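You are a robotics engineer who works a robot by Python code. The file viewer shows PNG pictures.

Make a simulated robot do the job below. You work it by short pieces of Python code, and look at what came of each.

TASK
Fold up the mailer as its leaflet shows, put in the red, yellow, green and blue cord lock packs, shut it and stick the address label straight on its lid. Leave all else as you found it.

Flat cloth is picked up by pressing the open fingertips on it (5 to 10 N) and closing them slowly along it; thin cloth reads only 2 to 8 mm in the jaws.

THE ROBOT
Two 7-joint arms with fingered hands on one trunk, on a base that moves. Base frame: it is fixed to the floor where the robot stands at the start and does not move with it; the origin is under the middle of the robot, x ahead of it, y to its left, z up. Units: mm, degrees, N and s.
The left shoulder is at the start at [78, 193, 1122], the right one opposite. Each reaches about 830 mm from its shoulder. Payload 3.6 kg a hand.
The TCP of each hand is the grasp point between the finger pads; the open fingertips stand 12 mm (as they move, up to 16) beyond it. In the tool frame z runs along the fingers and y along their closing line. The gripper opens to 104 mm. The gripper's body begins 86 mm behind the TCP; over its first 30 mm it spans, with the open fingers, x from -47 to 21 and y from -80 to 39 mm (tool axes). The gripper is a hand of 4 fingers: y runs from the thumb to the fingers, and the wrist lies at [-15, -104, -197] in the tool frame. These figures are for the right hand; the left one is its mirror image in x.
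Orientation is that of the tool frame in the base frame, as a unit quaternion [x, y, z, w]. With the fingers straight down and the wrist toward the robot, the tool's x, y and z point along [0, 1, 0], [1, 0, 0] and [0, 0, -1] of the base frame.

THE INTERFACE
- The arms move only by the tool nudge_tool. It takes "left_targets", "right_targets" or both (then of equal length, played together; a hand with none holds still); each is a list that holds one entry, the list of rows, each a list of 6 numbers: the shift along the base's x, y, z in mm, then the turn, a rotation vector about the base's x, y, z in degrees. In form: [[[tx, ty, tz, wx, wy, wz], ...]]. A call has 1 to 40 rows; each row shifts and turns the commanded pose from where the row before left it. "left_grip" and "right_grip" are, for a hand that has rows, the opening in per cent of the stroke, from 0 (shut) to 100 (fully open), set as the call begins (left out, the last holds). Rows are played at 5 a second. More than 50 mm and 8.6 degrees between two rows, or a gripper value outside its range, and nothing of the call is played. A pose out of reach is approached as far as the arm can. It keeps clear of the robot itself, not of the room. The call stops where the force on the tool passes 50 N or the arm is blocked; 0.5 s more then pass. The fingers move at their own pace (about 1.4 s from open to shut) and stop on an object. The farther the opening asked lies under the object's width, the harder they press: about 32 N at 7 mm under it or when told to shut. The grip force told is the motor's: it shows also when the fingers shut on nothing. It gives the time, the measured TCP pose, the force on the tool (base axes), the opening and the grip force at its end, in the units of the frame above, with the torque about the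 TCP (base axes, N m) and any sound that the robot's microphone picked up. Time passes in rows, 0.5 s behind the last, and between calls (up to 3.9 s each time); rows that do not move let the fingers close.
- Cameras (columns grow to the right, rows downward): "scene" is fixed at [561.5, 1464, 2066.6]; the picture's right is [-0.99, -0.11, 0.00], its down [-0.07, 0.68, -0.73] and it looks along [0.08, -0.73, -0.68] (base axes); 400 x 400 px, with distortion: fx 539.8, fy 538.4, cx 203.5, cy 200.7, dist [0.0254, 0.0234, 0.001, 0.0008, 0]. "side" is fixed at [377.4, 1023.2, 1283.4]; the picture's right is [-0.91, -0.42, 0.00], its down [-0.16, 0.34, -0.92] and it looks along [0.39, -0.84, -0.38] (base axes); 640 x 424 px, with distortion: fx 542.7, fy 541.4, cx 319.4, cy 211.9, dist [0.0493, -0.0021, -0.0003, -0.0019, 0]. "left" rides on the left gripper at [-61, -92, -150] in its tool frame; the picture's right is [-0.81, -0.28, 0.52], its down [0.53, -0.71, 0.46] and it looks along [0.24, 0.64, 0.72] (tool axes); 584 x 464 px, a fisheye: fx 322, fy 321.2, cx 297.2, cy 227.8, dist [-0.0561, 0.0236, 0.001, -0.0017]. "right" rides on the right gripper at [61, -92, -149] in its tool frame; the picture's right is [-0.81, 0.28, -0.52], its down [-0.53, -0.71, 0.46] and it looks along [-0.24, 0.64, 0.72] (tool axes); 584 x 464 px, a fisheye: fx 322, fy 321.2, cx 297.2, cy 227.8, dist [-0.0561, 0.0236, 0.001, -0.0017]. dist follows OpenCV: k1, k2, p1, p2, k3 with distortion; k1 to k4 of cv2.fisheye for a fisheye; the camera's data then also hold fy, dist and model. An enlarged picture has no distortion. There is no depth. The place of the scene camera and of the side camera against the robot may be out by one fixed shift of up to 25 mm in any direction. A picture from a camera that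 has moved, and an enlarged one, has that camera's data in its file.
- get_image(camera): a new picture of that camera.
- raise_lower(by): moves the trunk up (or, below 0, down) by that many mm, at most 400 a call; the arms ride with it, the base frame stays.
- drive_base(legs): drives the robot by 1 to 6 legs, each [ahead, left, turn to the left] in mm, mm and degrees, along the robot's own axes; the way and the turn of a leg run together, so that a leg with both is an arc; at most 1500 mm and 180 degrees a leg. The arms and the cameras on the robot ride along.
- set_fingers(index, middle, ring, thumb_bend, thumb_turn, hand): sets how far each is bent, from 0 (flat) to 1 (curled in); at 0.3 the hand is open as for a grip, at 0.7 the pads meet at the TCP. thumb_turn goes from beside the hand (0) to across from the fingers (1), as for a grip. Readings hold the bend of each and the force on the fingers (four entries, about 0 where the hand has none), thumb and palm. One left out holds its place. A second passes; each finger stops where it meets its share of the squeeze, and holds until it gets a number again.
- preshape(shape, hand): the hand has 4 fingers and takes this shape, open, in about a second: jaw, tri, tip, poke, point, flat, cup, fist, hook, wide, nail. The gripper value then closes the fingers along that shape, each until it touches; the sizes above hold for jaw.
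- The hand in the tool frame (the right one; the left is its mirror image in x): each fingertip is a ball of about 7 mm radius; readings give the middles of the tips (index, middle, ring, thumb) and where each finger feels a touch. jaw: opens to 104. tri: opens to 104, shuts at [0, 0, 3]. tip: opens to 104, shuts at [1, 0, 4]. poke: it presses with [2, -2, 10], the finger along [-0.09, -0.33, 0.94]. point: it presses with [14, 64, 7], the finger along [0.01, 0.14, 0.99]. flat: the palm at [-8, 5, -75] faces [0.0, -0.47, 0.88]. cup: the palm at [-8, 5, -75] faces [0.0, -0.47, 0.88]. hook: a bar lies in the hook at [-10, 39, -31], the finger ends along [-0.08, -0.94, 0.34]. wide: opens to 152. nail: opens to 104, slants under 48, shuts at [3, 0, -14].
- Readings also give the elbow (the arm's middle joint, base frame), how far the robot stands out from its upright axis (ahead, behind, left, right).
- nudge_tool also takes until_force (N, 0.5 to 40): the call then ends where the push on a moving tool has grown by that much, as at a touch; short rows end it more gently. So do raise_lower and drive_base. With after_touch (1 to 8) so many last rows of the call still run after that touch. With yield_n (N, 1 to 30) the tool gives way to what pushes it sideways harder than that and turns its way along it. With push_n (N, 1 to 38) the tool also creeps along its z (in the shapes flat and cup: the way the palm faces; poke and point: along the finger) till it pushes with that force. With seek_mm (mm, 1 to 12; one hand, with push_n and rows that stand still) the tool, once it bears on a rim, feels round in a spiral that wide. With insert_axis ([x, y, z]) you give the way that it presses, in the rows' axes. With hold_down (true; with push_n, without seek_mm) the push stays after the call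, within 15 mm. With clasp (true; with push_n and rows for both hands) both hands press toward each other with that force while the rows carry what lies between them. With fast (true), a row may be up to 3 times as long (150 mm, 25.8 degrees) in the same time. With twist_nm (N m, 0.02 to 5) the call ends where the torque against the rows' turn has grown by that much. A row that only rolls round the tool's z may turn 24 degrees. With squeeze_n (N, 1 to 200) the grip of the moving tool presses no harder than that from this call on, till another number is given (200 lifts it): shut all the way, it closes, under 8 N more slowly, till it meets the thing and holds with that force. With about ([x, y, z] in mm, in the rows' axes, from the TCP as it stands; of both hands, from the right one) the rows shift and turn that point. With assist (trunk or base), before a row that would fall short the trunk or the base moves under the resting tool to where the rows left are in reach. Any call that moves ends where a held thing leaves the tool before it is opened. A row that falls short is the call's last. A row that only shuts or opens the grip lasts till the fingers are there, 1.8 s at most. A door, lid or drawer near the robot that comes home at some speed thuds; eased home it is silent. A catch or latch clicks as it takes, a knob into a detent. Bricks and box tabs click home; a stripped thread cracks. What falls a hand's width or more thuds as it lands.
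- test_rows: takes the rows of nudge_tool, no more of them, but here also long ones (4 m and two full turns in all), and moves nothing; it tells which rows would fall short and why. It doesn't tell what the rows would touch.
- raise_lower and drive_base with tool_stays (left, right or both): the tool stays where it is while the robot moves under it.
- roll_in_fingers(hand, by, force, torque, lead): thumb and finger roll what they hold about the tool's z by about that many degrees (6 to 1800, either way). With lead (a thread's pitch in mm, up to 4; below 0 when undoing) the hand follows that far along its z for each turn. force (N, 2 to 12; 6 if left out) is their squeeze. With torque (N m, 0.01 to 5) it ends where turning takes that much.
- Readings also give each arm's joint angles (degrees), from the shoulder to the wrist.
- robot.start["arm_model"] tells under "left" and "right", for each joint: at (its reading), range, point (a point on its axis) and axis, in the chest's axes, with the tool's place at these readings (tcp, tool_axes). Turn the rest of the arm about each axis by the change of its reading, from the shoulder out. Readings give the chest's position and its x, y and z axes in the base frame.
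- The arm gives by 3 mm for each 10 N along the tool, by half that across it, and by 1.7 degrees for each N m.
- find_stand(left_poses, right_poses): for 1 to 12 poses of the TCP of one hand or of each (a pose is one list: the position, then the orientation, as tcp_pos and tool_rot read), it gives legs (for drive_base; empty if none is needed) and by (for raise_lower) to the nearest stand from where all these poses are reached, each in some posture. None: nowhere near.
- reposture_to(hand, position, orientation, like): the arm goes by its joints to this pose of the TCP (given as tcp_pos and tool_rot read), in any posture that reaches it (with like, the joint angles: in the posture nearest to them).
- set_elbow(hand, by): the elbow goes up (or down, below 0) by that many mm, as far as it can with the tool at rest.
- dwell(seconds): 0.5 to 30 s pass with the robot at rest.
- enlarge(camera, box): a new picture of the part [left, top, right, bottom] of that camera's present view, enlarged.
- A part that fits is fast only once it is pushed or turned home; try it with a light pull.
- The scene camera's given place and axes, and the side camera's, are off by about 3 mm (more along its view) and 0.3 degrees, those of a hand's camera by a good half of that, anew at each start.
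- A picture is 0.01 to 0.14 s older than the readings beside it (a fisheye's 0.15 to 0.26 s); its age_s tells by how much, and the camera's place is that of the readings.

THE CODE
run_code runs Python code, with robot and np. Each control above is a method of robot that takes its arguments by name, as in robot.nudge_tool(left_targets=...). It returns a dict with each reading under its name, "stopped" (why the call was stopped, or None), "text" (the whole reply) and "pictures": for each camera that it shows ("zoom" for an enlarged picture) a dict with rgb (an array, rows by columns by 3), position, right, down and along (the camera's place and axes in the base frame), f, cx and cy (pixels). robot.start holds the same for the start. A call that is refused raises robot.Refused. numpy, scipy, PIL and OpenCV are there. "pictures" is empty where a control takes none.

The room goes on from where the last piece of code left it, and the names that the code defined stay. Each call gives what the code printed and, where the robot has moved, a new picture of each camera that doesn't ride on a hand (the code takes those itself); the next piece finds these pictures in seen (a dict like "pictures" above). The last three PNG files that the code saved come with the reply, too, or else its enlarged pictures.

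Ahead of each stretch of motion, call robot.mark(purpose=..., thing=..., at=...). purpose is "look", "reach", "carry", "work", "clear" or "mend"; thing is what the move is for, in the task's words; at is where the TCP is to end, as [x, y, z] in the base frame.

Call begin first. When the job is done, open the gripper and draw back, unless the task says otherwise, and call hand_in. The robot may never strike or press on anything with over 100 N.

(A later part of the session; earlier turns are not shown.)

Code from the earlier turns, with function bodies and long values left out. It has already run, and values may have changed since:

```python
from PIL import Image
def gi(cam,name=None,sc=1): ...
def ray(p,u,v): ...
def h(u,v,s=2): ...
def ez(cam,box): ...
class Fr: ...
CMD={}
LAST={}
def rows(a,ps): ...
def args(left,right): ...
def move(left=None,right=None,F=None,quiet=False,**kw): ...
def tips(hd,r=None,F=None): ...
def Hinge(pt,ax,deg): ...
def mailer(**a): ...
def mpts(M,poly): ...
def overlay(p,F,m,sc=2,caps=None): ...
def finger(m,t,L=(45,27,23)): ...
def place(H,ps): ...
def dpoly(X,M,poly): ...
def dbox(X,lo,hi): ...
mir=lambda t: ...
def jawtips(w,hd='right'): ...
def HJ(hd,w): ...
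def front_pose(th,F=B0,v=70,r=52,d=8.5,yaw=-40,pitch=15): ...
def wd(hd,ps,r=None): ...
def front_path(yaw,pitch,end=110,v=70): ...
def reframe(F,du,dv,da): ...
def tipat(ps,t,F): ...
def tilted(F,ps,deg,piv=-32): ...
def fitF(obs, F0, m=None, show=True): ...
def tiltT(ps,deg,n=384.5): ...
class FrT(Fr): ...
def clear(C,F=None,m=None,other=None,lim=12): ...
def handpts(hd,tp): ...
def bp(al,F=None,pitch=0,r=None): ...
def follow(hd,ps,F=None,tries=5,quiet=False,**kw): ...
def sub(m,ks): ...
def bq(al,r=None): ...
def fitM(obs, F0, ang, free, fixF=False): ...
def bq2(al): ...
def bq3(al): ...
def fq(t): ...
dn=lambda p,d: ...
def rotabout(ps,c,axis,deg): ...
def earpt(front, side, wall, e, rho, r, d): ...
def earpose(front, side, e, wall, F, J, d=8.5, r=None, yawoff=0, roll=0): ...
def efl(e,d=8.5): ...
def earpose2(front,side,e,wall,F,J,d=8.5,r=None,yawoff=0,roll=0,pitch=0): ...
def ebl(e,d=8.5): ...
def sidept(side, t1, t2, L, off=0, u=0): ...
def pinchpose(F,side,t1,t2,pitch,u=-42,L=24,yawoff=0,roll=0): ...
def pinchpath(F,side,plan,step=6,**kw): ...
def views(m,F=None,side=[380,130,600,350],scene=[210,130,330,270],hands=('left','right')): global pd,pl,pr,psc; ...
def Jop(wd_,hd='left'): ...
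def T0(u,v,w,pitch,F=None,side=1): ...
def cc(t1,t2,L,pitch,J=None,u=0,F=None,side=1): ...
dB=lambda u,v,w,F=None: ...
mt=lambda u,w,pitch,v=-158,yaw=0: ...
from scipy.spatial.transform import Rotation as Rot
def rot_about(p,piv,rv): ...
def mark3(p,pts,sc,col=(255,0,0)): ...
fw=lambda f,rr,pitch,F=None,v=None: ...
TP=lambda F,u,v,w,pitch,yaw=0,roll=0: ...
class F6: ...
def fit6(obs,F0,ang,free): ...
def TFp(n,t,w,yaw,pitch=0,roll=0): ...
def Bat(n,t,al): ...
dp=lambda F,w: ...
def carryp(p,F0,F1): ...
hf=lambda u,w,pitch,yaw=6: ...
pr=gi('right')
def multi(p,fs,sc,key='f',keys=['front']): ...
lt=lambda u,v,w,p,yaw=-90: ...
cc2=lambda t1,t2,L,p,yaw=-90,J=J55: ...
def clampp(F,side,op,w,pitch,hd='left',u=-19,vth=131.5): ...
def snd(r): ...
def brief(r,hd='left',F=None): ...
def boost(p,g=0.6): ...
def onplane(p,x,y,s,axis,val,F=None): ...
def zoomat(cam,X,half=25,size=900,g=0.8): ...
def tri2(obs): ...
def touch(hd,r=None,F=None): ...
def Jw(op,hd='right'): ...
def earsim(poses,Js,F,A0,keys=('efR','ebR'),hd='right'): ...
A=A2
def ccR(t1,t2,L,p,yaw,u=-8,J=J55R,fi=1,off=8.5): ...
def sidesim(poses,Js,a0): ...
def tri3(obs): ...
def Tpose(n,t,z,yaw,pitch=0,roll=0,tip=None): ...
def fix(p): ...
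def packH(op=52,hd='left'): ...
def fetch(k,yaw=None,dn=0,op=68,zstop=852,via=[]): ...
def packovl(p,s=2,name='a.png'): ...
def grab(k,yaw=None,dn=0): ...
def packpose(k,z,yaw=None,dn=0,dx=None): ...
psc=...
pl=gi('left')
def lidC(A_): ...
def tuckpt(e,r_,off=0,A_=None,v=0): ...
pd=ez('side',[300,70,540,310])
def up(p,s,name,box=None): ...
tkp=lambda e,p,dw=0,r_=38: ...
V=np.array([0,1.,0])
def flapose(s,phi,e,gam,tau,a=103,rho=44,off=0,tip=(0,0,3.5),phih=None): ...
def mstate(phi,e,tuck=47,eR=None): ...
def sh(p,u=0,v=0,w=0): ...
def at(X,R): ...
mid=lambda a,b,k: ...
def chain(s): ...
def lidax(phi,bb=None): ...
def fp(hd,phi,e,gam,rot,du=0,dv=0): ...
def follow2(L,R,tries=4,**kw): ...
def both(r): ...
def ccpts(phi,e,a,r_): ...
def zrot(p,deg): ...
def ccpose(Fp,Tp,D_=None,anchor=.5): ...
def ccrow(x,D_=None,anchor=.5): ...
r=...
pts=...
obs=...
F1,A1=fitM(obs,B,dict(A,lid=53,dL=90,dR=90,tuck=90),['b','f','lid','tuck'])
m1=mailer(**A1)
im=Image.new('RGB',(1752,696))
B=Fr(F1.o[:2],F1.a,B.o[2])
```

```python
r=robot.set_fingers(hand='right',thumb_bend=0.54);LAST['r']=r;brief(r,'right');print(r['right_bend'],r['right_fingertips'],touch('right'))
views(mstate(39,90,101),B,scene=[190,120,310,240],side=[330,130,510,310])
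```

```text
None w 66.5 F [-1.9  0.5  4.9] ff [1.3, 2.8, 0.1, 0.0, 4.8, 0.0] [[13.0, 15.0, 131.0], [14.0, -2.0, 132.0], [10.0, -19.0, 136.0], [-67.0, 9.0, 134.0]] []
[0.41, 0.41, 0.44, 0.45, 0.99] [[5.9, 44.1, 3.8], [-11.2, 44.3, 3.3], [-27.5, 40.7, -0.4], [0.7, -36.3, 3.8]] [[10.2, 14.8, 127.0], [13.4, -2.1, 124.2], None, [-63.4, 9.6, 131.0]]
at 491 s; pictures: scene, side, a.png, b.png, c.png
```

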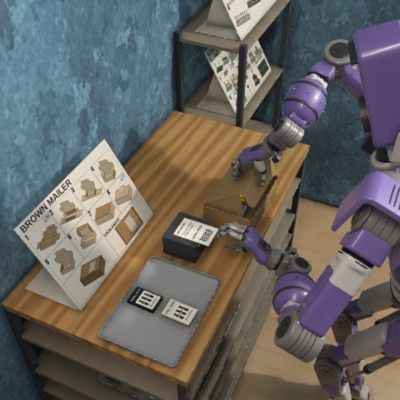

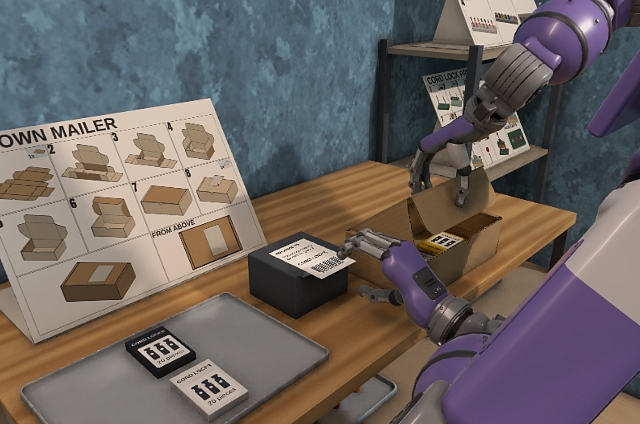

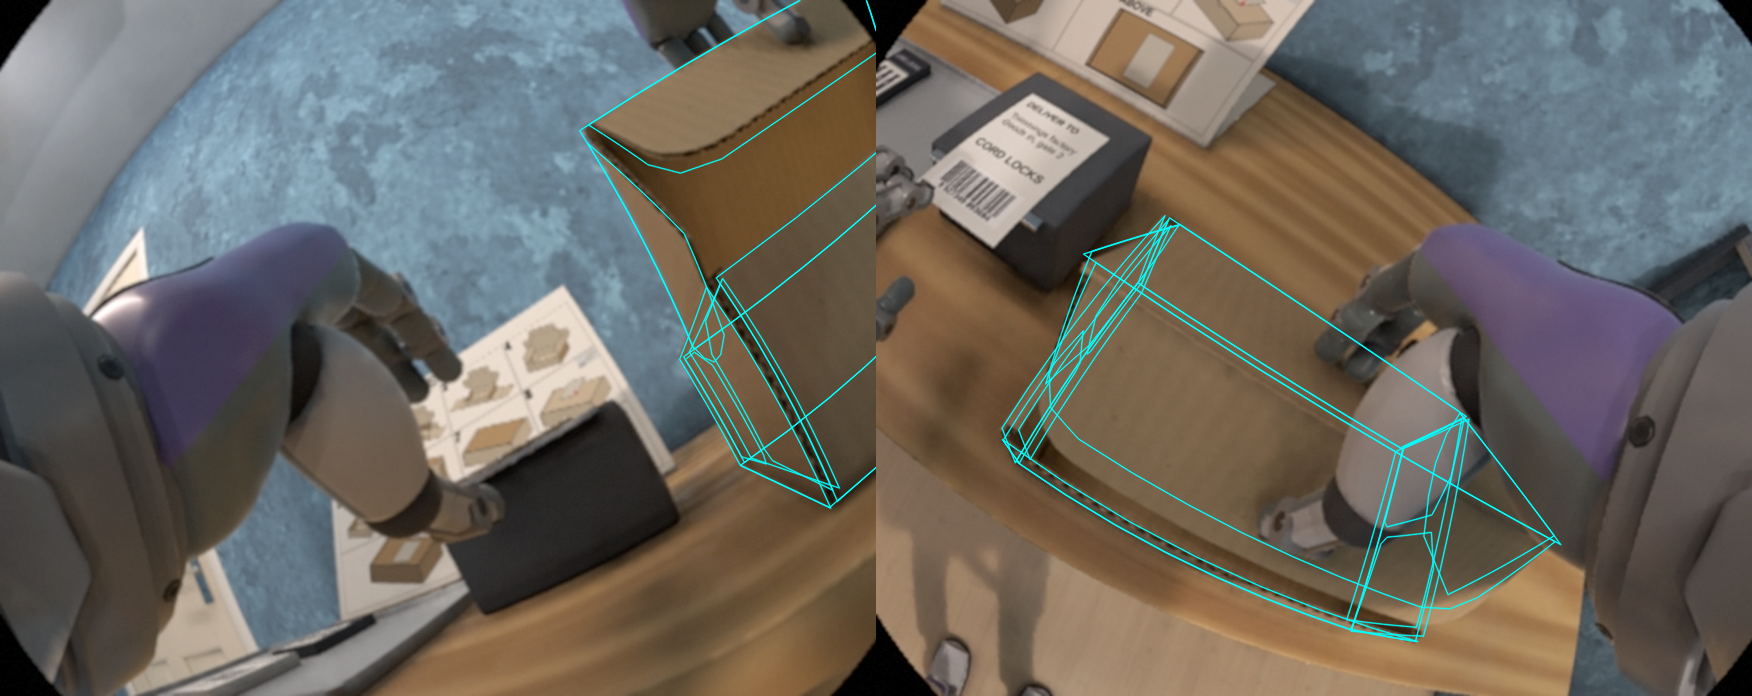

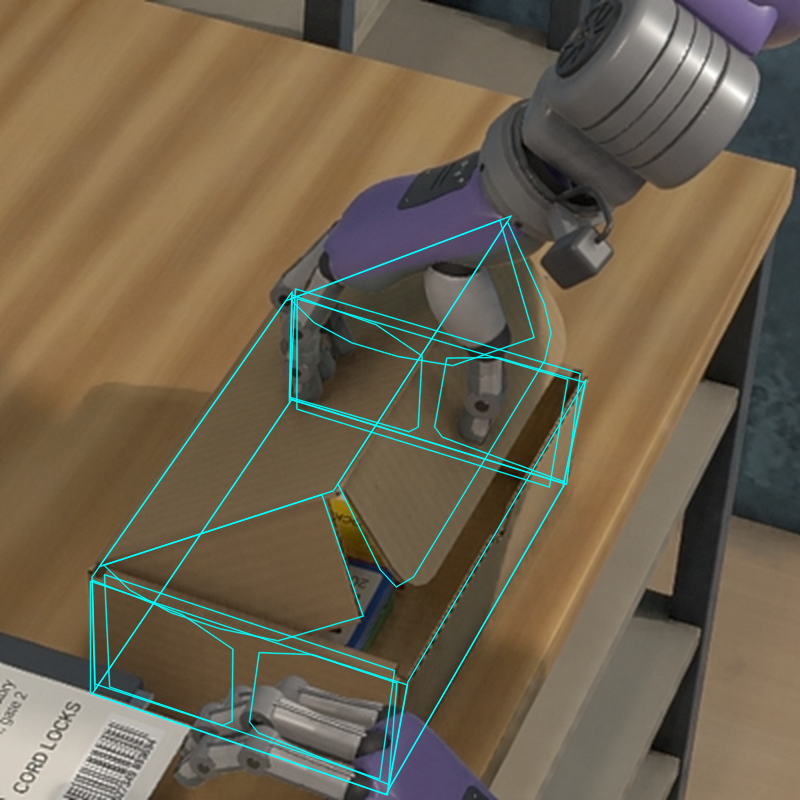

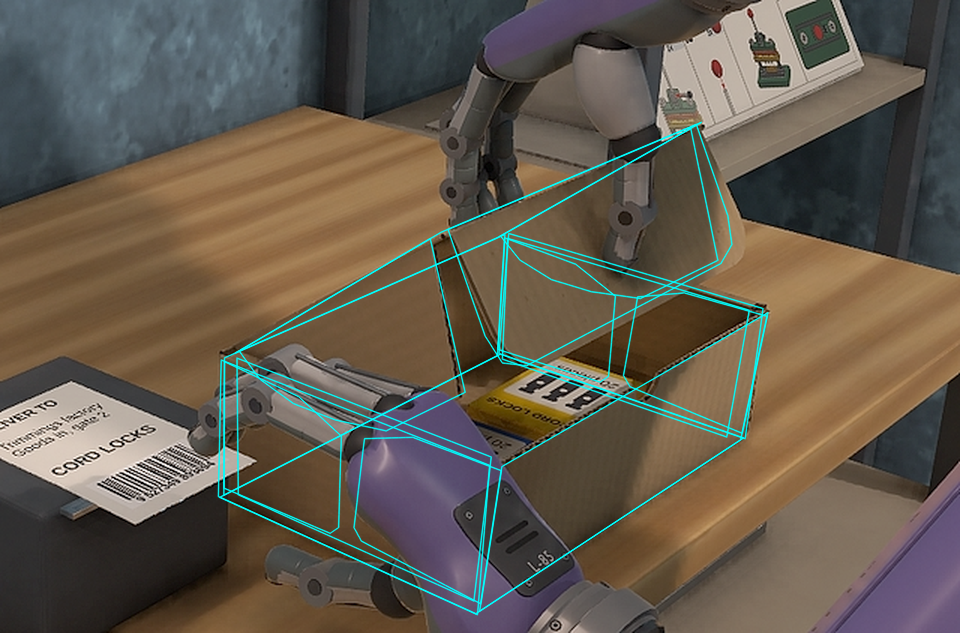

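```python
r=robot.dwell(seconds=0.5);LAST['r']=r;brief(r,'right');print(r['right_bend'],r['right_fingertips'],touch('right'),r['right_finger_force'])
```

```text
None w 66.5 F [-2.4 -0.4  3.5] ff [1.3, 2.8, 0.0, 0.0, 4.7, 0.0] [[13.0, 15.0, 131.0], [14.0, -2.0, 132.0], [10.0, -19.0, 136.0], [-67.0, 9.0, 134.0]] []
[0.41, 0.41, 0.44, 0.45, 0.99] [[5.9, 44.1, 3.8], [-11.2, 44.3, 3.3], [-27.5, 40.7, -0.4], [0.7, -36.3, 3.8]] [[10.5, 14.6, 126.0], [13.3, -3.1, 123.4], None, [-62.4, 9.3, 131.3]] 4.8
at 492 s; pictures: scene, side
```

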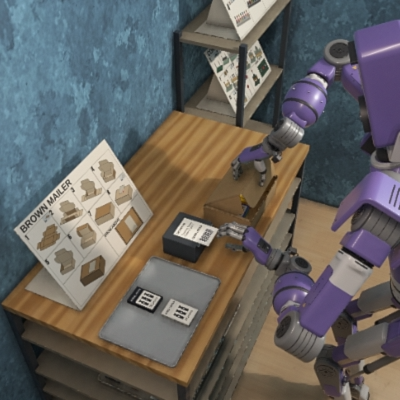

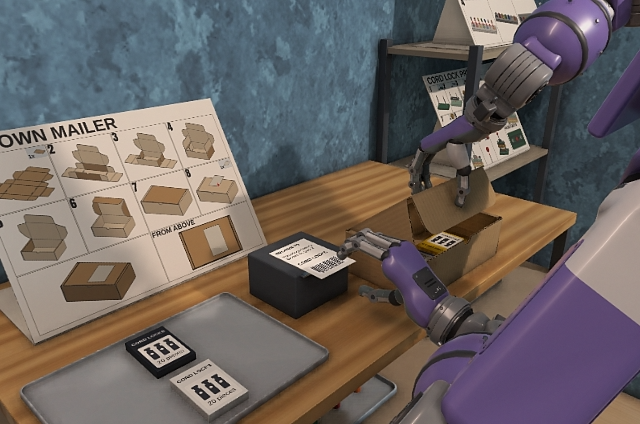

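```python
def about(ps,X,deg):
    # turn pose about the box's v axis through B-point X, closing sense positive
    Q=B.R*Rot.from_rotvec(-V*np.radians(deg))*B.R.inv();c=B.P([X])[0];return c+Q.apply(ps[0]-c),Q*ps[1]
Hh=np.array([78.5,0,74.]);Ft=np.array([13.5,0,131.5]);c=CMD['right']
Rr=[about(about(c,Ft,k*4.5),Hh,k*3.5) for k in(.33,.67,1)]
r=follow('right',Rr,quiet=True,squeeze_n=12);brief(r,'right');print(r['right_bend'],r['right_fingertips'],touch('right'),r['right_finger_force'])
views(mstate(34,90,101),B,scene=[190,120,310,240],side=[330,130,510,310])
```

```text
None w 63.8 F [-2.3 -0.2  3.2] ff [0.8, 0.9, 0.0, 0.1, 3.9, 0.1] [[10.0, 14.0, 128.0], [10.0, -3.0, 129.0], [6.0, -20.0, 132.0], [-69.0, 9.0, 121.0]] []
[0.42, 0.42, 0.44, 0.46, 0.99] [[5.9, 44.1, 3.8], [-11.2, 44.0, 3.5], [-27.5, 40.7, -0.4], [1.2, -35.6, 3.7]] [[7.0, 14.1, 122.5], [7.6, -1.9, 122.7], None, [-63.3, 9.8, 118.2]] 2.6
at 493 s; pictures: scene, side, a.png, b.png, c.png
```

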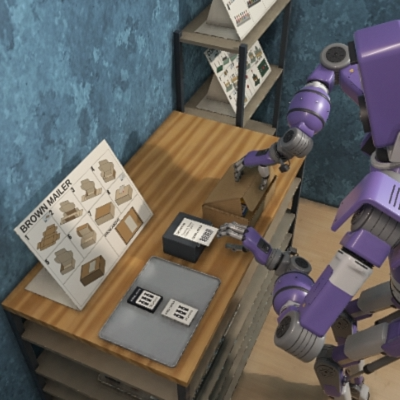

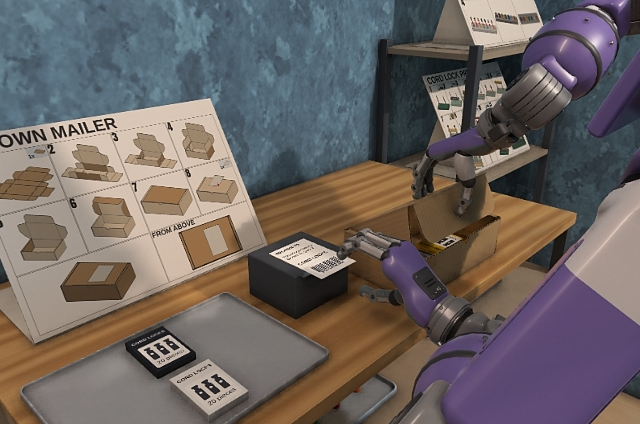

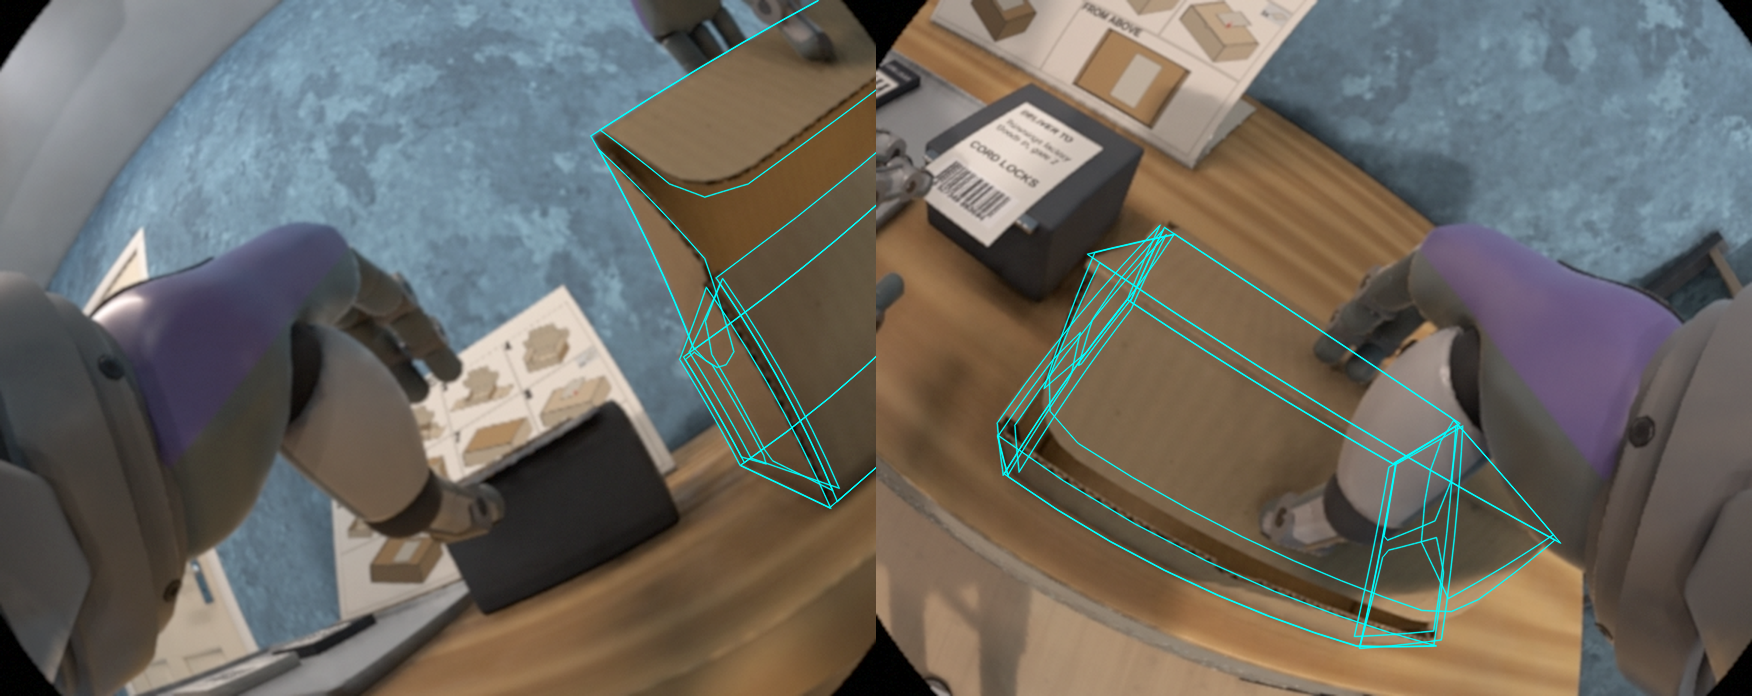

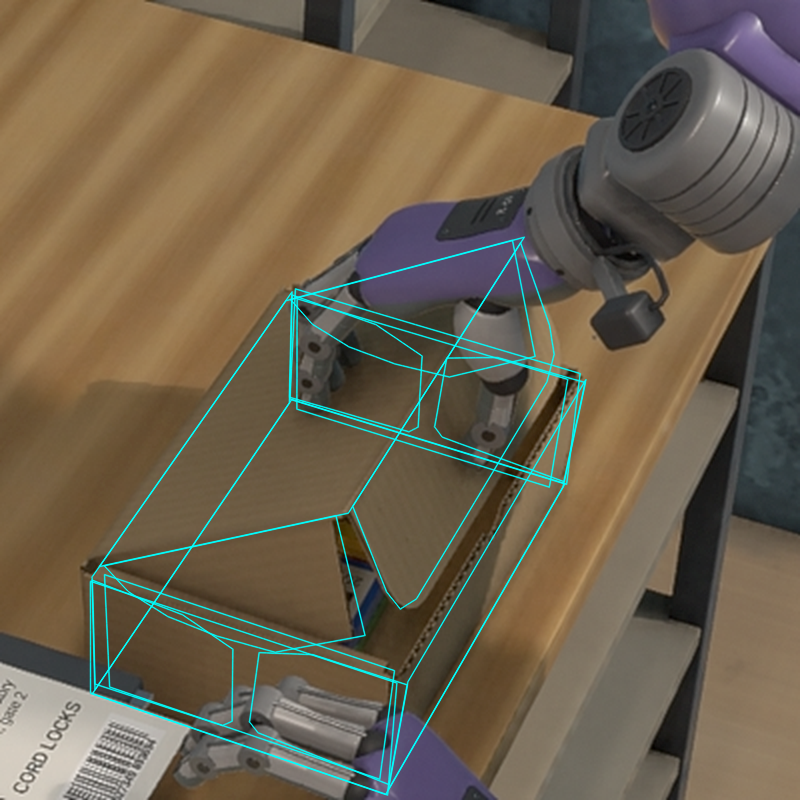

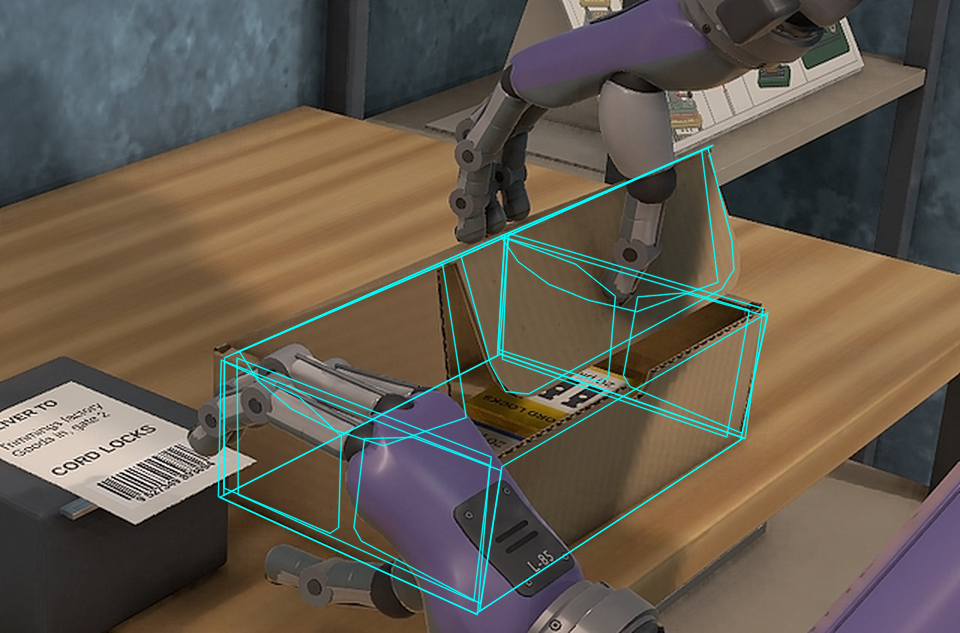

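```python
zd=ez('side',[390,190,510,280]);zs=ez('scene',[235,165,295,225])
up(zd,2,'a.png');up(zs,3,'b.png');up(pl,4,'c.png',(370,40,584,260))
```

```text
at 493 s; pictures: a.png, b.png, c.png
```

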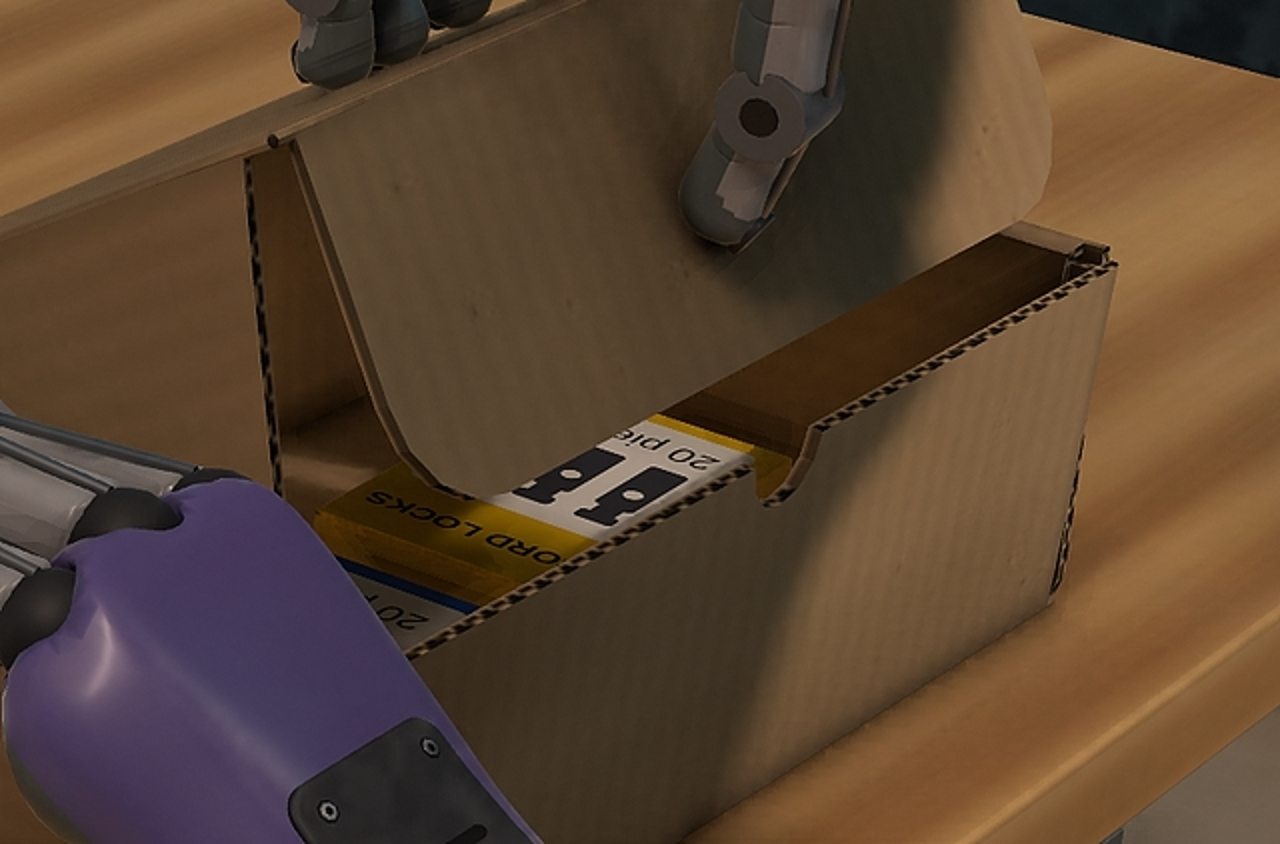

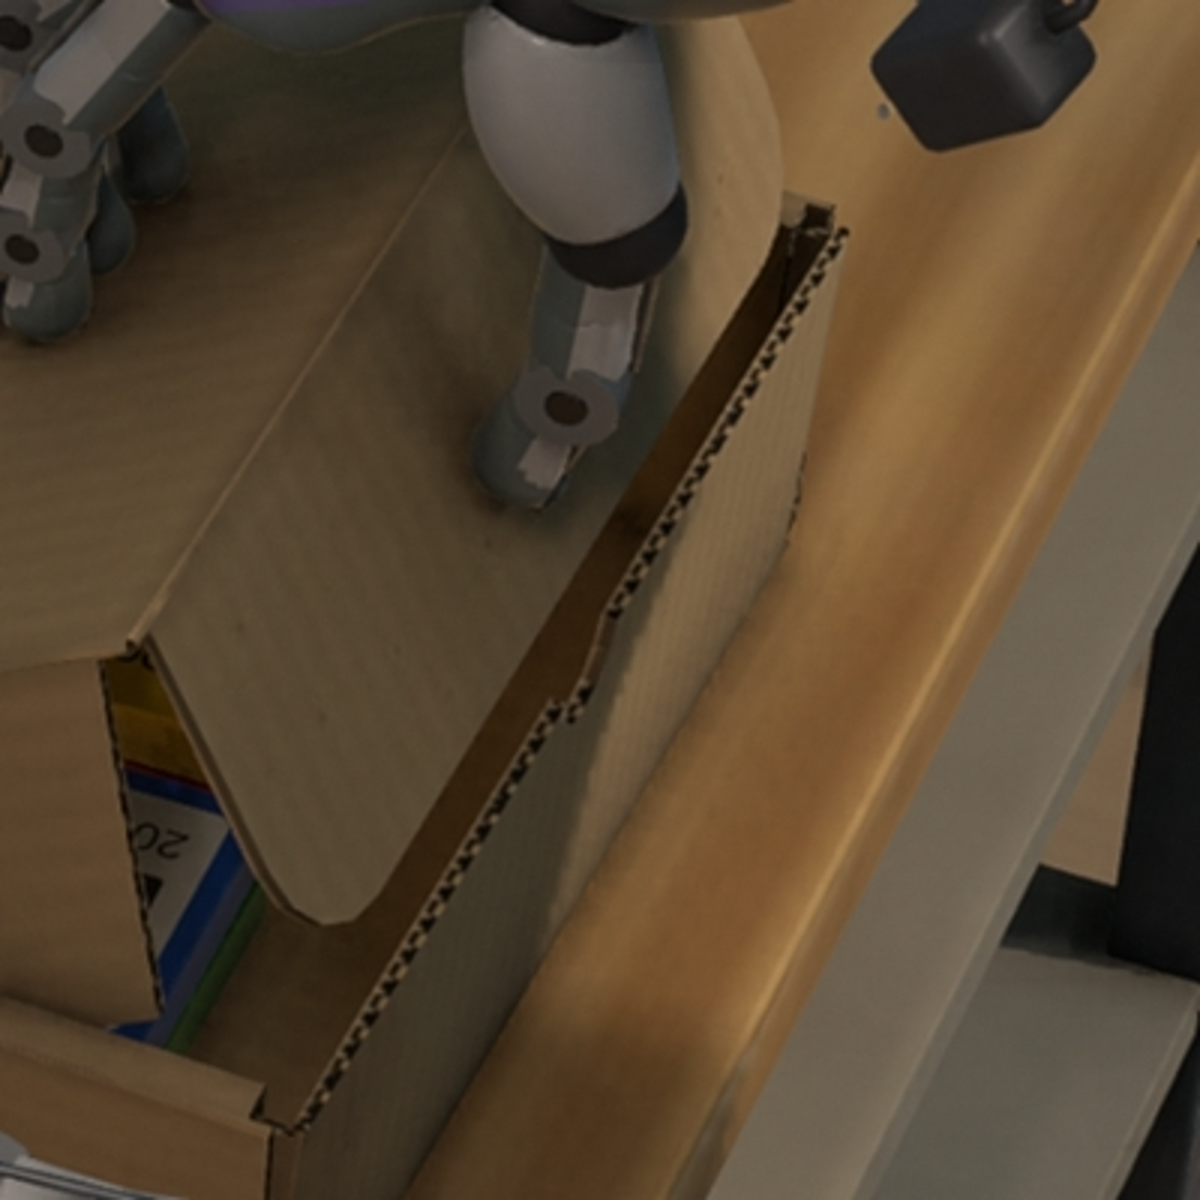

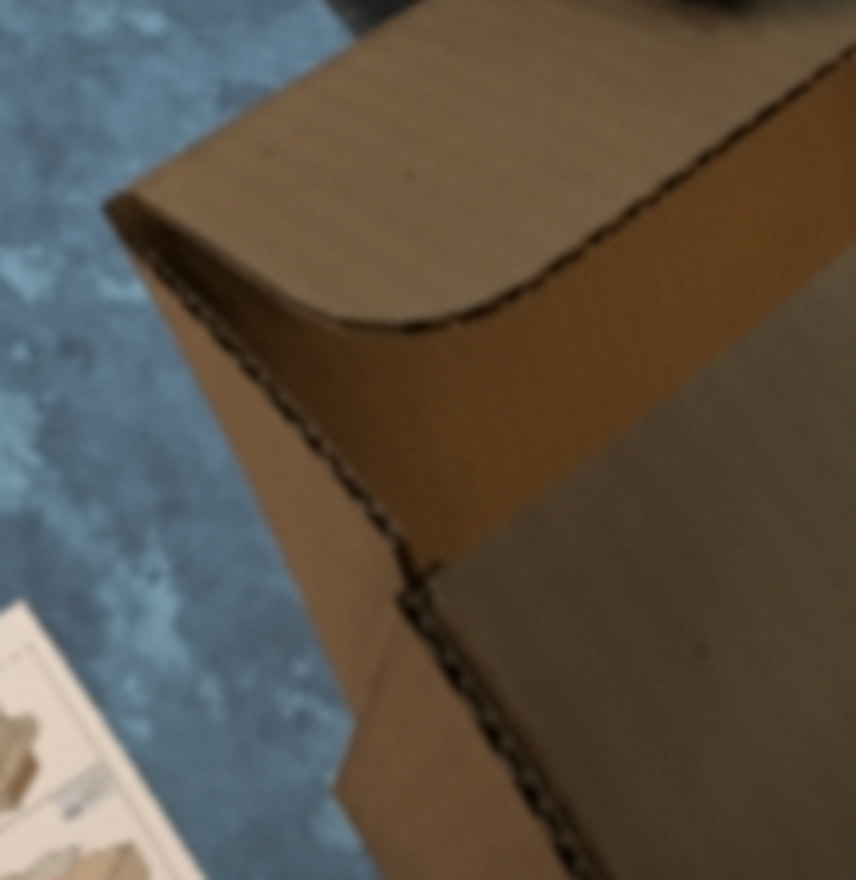

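```python
def line_uw(obs):
    M=np.zeros((2,2));y=np.zeros(2)
    for p,u,v,s in obs:
        o,d=ray(p,*h(u,v,s));o=B.inv(o)[[0,2]];d=B.R.inv().apply(d)[[0,2]];d/=np.linalg.norm(d);P=np.eye(2)-np.outer(d,d);M+=P;y+=P@o
    return np.linalg.solve(M,y)
plx=lambda u,v:(pl,u+370*4,v+40*4,4)
tipl=line_uw([(zd,760,357,2),(zs,580,570,3)]);tipl2=line_uw([(zd,760,357,2),(zs,580,570,3),plx(700,160)])
wall=line_uw([(zd,750,465,2),(zs,556,708,3)]);wall2=line_uw([(zd,750,465,2),(zs,556,708,3),plx(700,360)])
cre=line_uw([(zd,450,50,2),(zs,330,340,3)])
print('tip outer',tipl,tipl2,'wall mid',wall,wall2,'crease',cre)
Hh=np.array([wall[0]+157.5,74]);print(np.linalg.norm(tipl-Hh),np.linalg.norm(wall-Hh),np.linalg.norm(cre-Hh),np.linalg.norm(tipl-cre))
```

```text
tip outer [-77.4  94.2] [-77.9  95. ] wall mid [-79.4  75.1] [-79.5  75.1] crease [-44.8 157.9]
156.76845394571967 157.50350583180435 148.8421925969457 71.54125347017849
at 493 s; pictures: none, as the robot has not moved
```

```python
r=robot.set_fingers(hand='right',thumb_bend=0.62);LAST['r']=r;brief(r,'right');print(r['right_bend'],r['right_fingertips'],touch('right'),r['right_finger_force'])
zd=ez('side',[390,190,510,280]);zs=ez('scene',[235,165,295,225])
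up(zd,2,'a.png');up(zs,3,'b.png')
```

```text
None w 60.6 F [-1.7 -1.5  4.2] ff [1.4, 2.3, 0.1, 0.0, 4.8, 0.0] [[10.0, 14.0, 129.0], [10.0, -3.0, 129.0], [7.0, -19.0, 132.0], [-65.0, 9.0, 121.0]] []
[0.42, 0.42, 0.44, 0.54, 0.99] [[5.9, 44.1, 3.8], [-11.1, 43.5, 3.1], [-27.5, 40.7, -0.4], [1.1, -31.8, 3.5]] [[7.2, 13.3, 124.2], [9.9, -1.7, 121.0], None, [-59.4, 9.2, 118.1]] 3.6
at 494 s; pictures: scene, side, a.png, b.png
```

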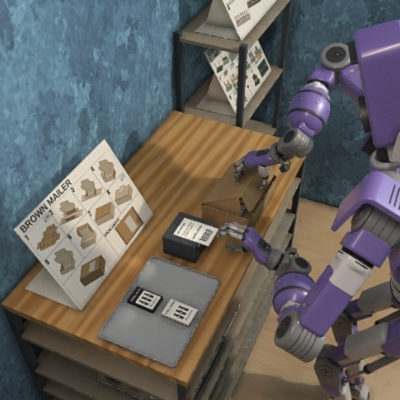

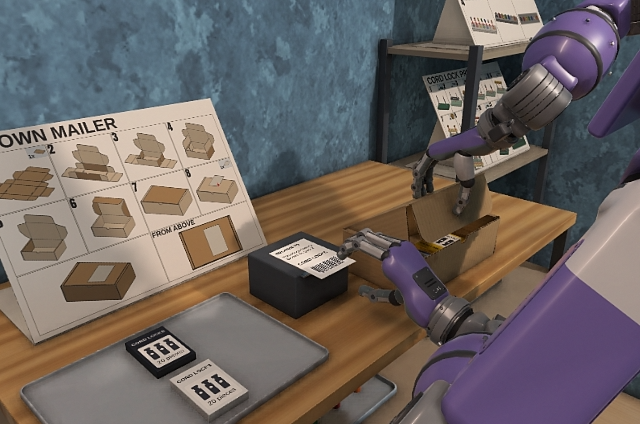

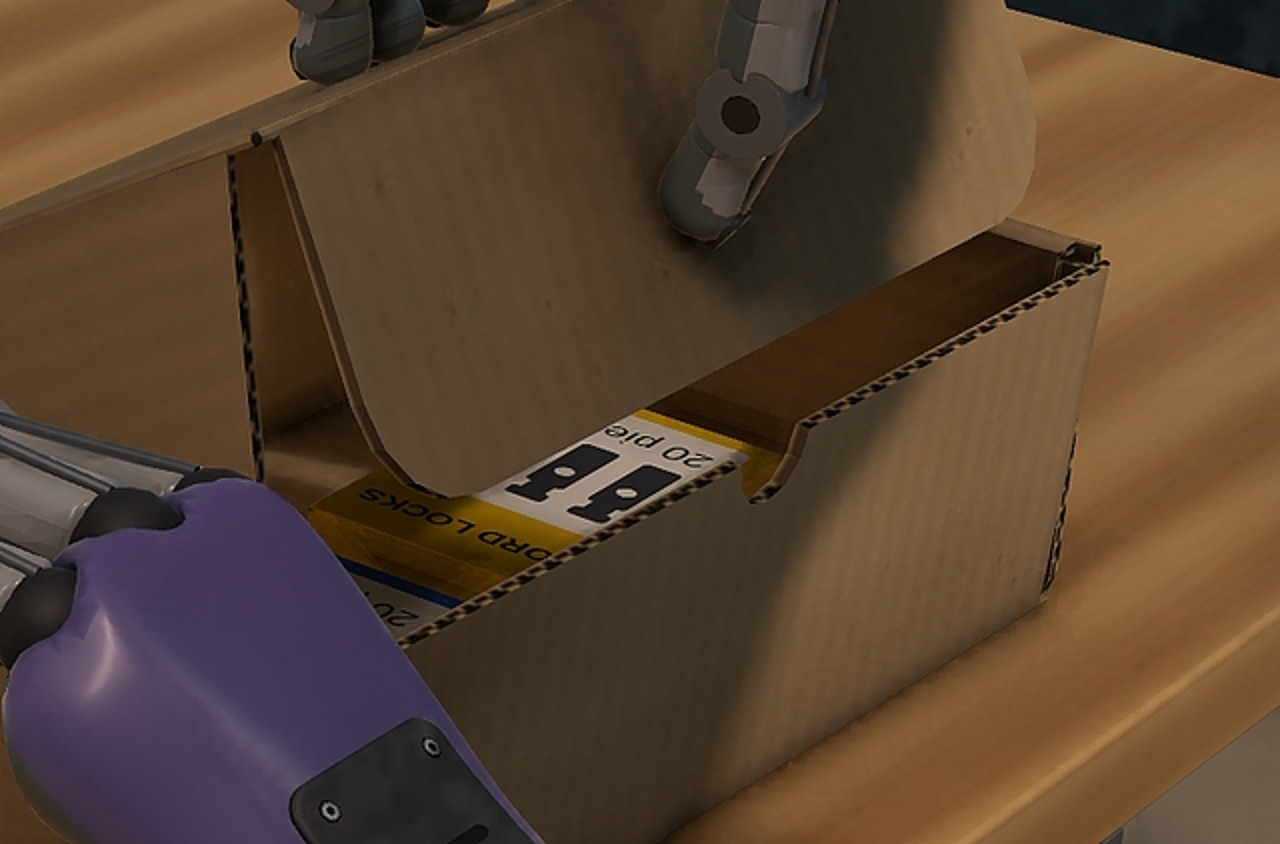

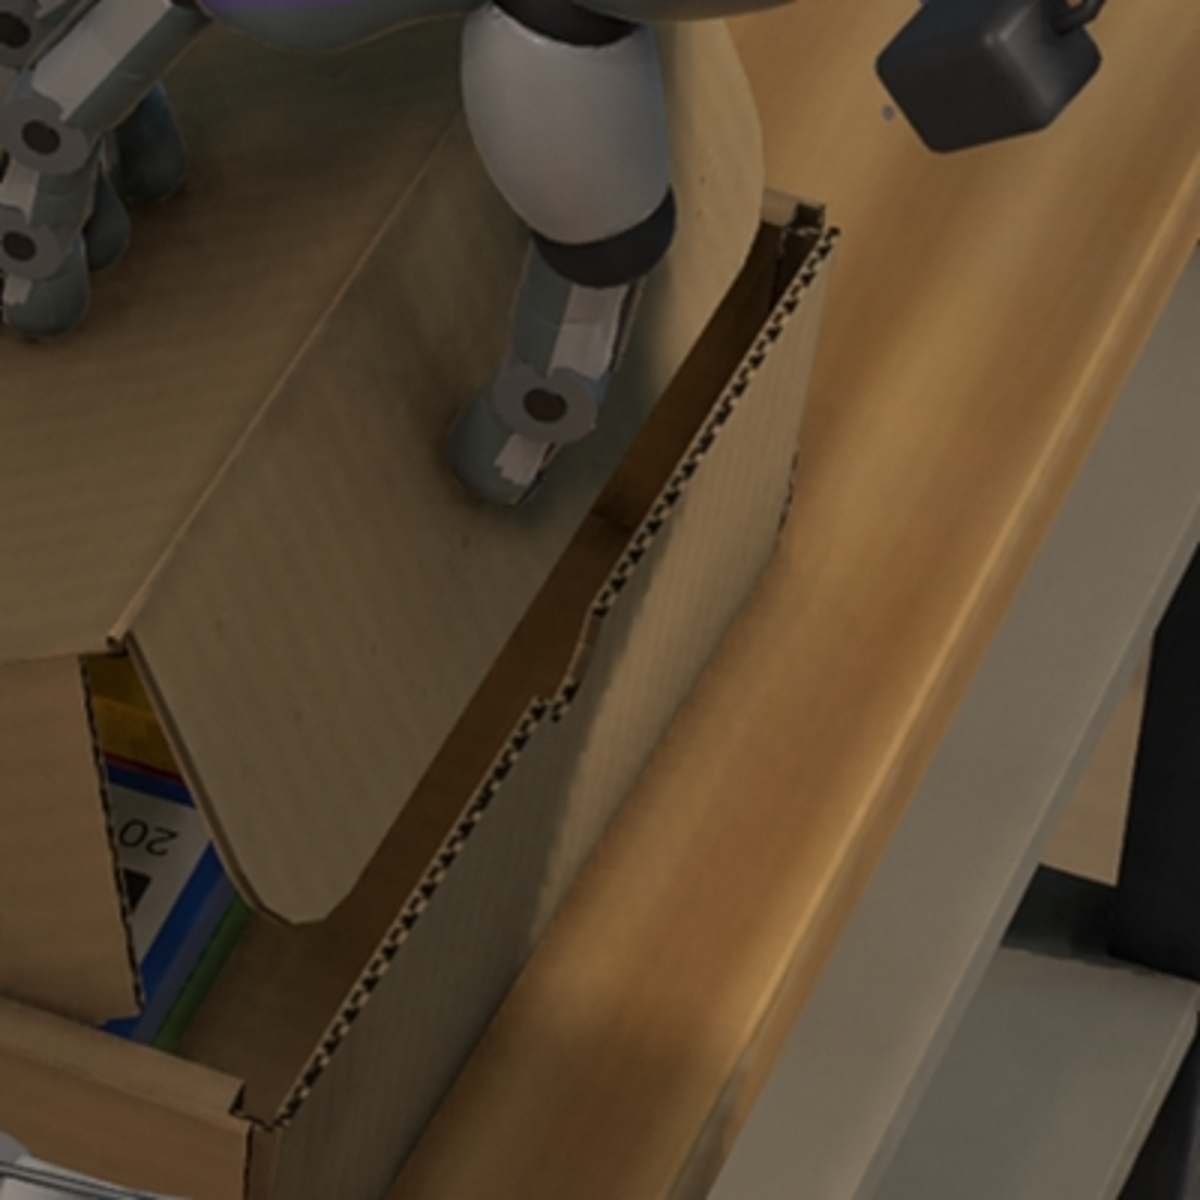

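```python
pl=gi('left');pr=gi('right')
tipl=line_uw([(zd,760,345,2),(zs,560,560,3)]);wall=line_uw([(zd,737,460,2),(zs,540,705,3)]);cre=line_uw([(zd,430,50,2),(zs,310,340,3)])
print('tip outer',tipl,'wall mid',wall,'crease',cre)
zb=ez('scene',[195,170,265,240]);zc=ez('side',[335,200,435,290]);up(zb,2.5,'a.png');up(zc,2,'b.png');up(pr,2,'c.png')
```

```text
tip outer [-73.2  93. ] wall mid [-76.9  75.3] crease [-41.9 157.6]
at 494 s; pictures: a.png, b.png, c.png
```

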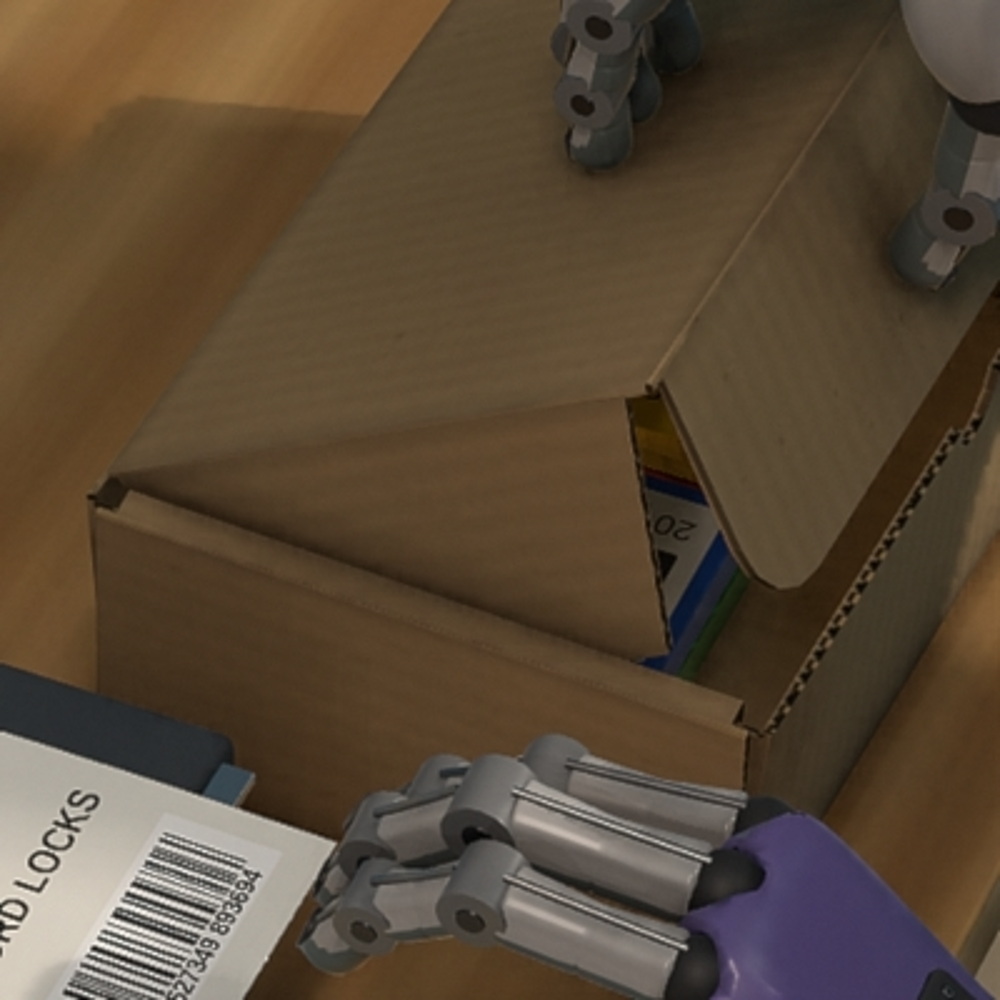

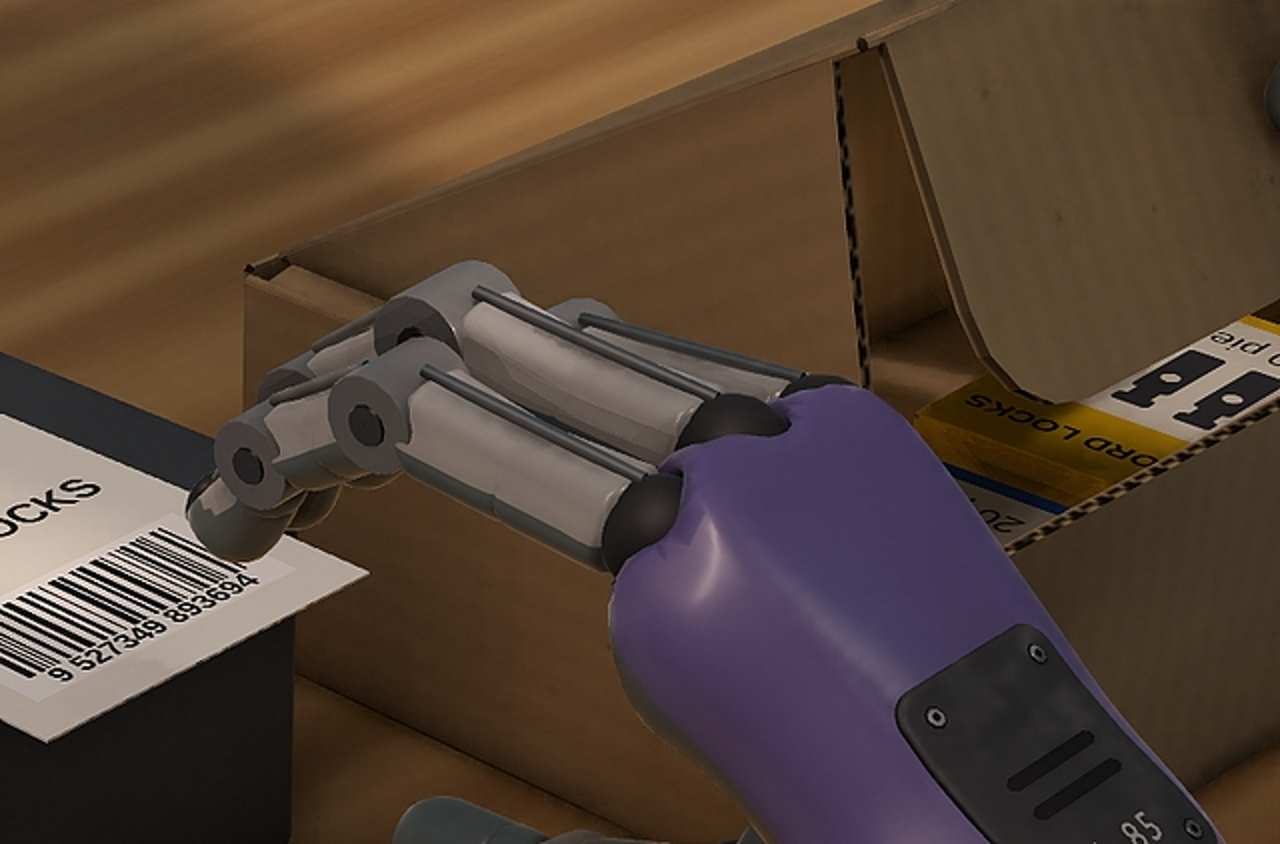

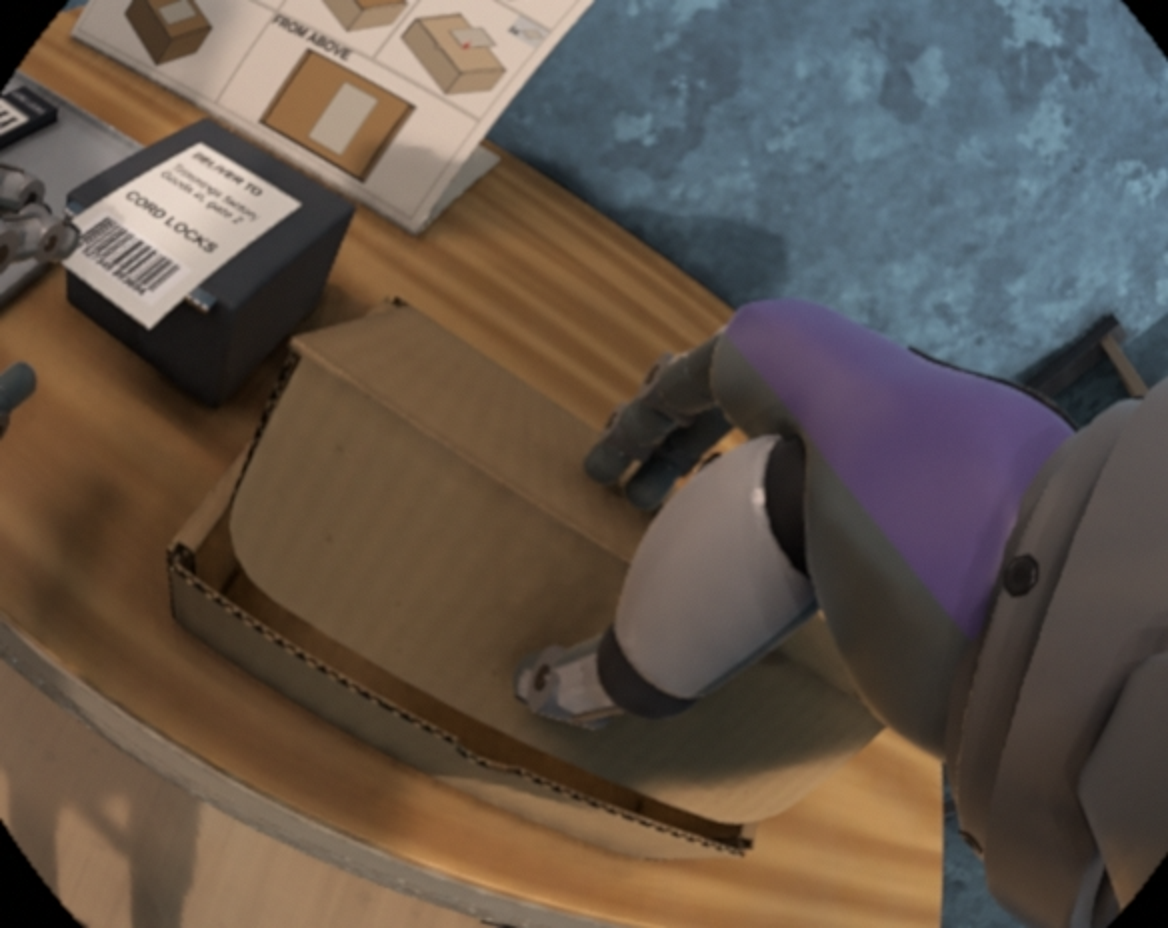

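```python
Hh=np.array([80.6,0,74.]);Ft=np.array([10,0,129.]);c=CMD['right']
Rr=[about(about(c,Ft,k1_),Hh,k2_) for k1_,k2_ in((1.5,2),(2.7,4.5),(3.2,7),(3.2,9.5))]
print(robot.test_rows(**args(None,Rr)[0])['text'][:25],wd('right',Rr))
robot.mark(purpose='work',thing="mailer's lid",at=Rr[-1][0].tolist())
r=follow('right',Rr,quiet=True,until_force=5);brief(r,'right');print(r['right_bend'],r['right_fingertips'],r['right_finger_force'])
zd=ez('side',[390,190,510,280]);zs=ez('scene',[235,165,295,225]);pr=gi('right')
up(zd,2,'a.png');up(zs,2.5,'b.png');up(pr,2,'c.png')
```

```text
every row is in reach
rig [286, 279, 275, 273]
stopped in row 4 (right hand): the force on the tool changed by as much as was asked; the commanded pose now lies on the row's line, as far along as the tool got w 56.9 F [-1.5 -0.1  3.8] ff [1.4, 2.2, 0.1, 0.1, 3.7, 0.0] [[6.0, 14.0, 122.0], [5.0, -3.0, 122.0], [1.0, -20.0, 125.0], [-64.0, 10.0, 102.0]] []
[0.42, 0.42, 0.44, 0.53, 0.99] [[5.9, 44.1, 3.8], [-11.1, 43.5, 3.1], [-27.5, 40.7, -0.4], [2.2, -28.1, 4.5]] 3.5
at 495 s; pictures: scene, side, a.png, b.png, c.png
```

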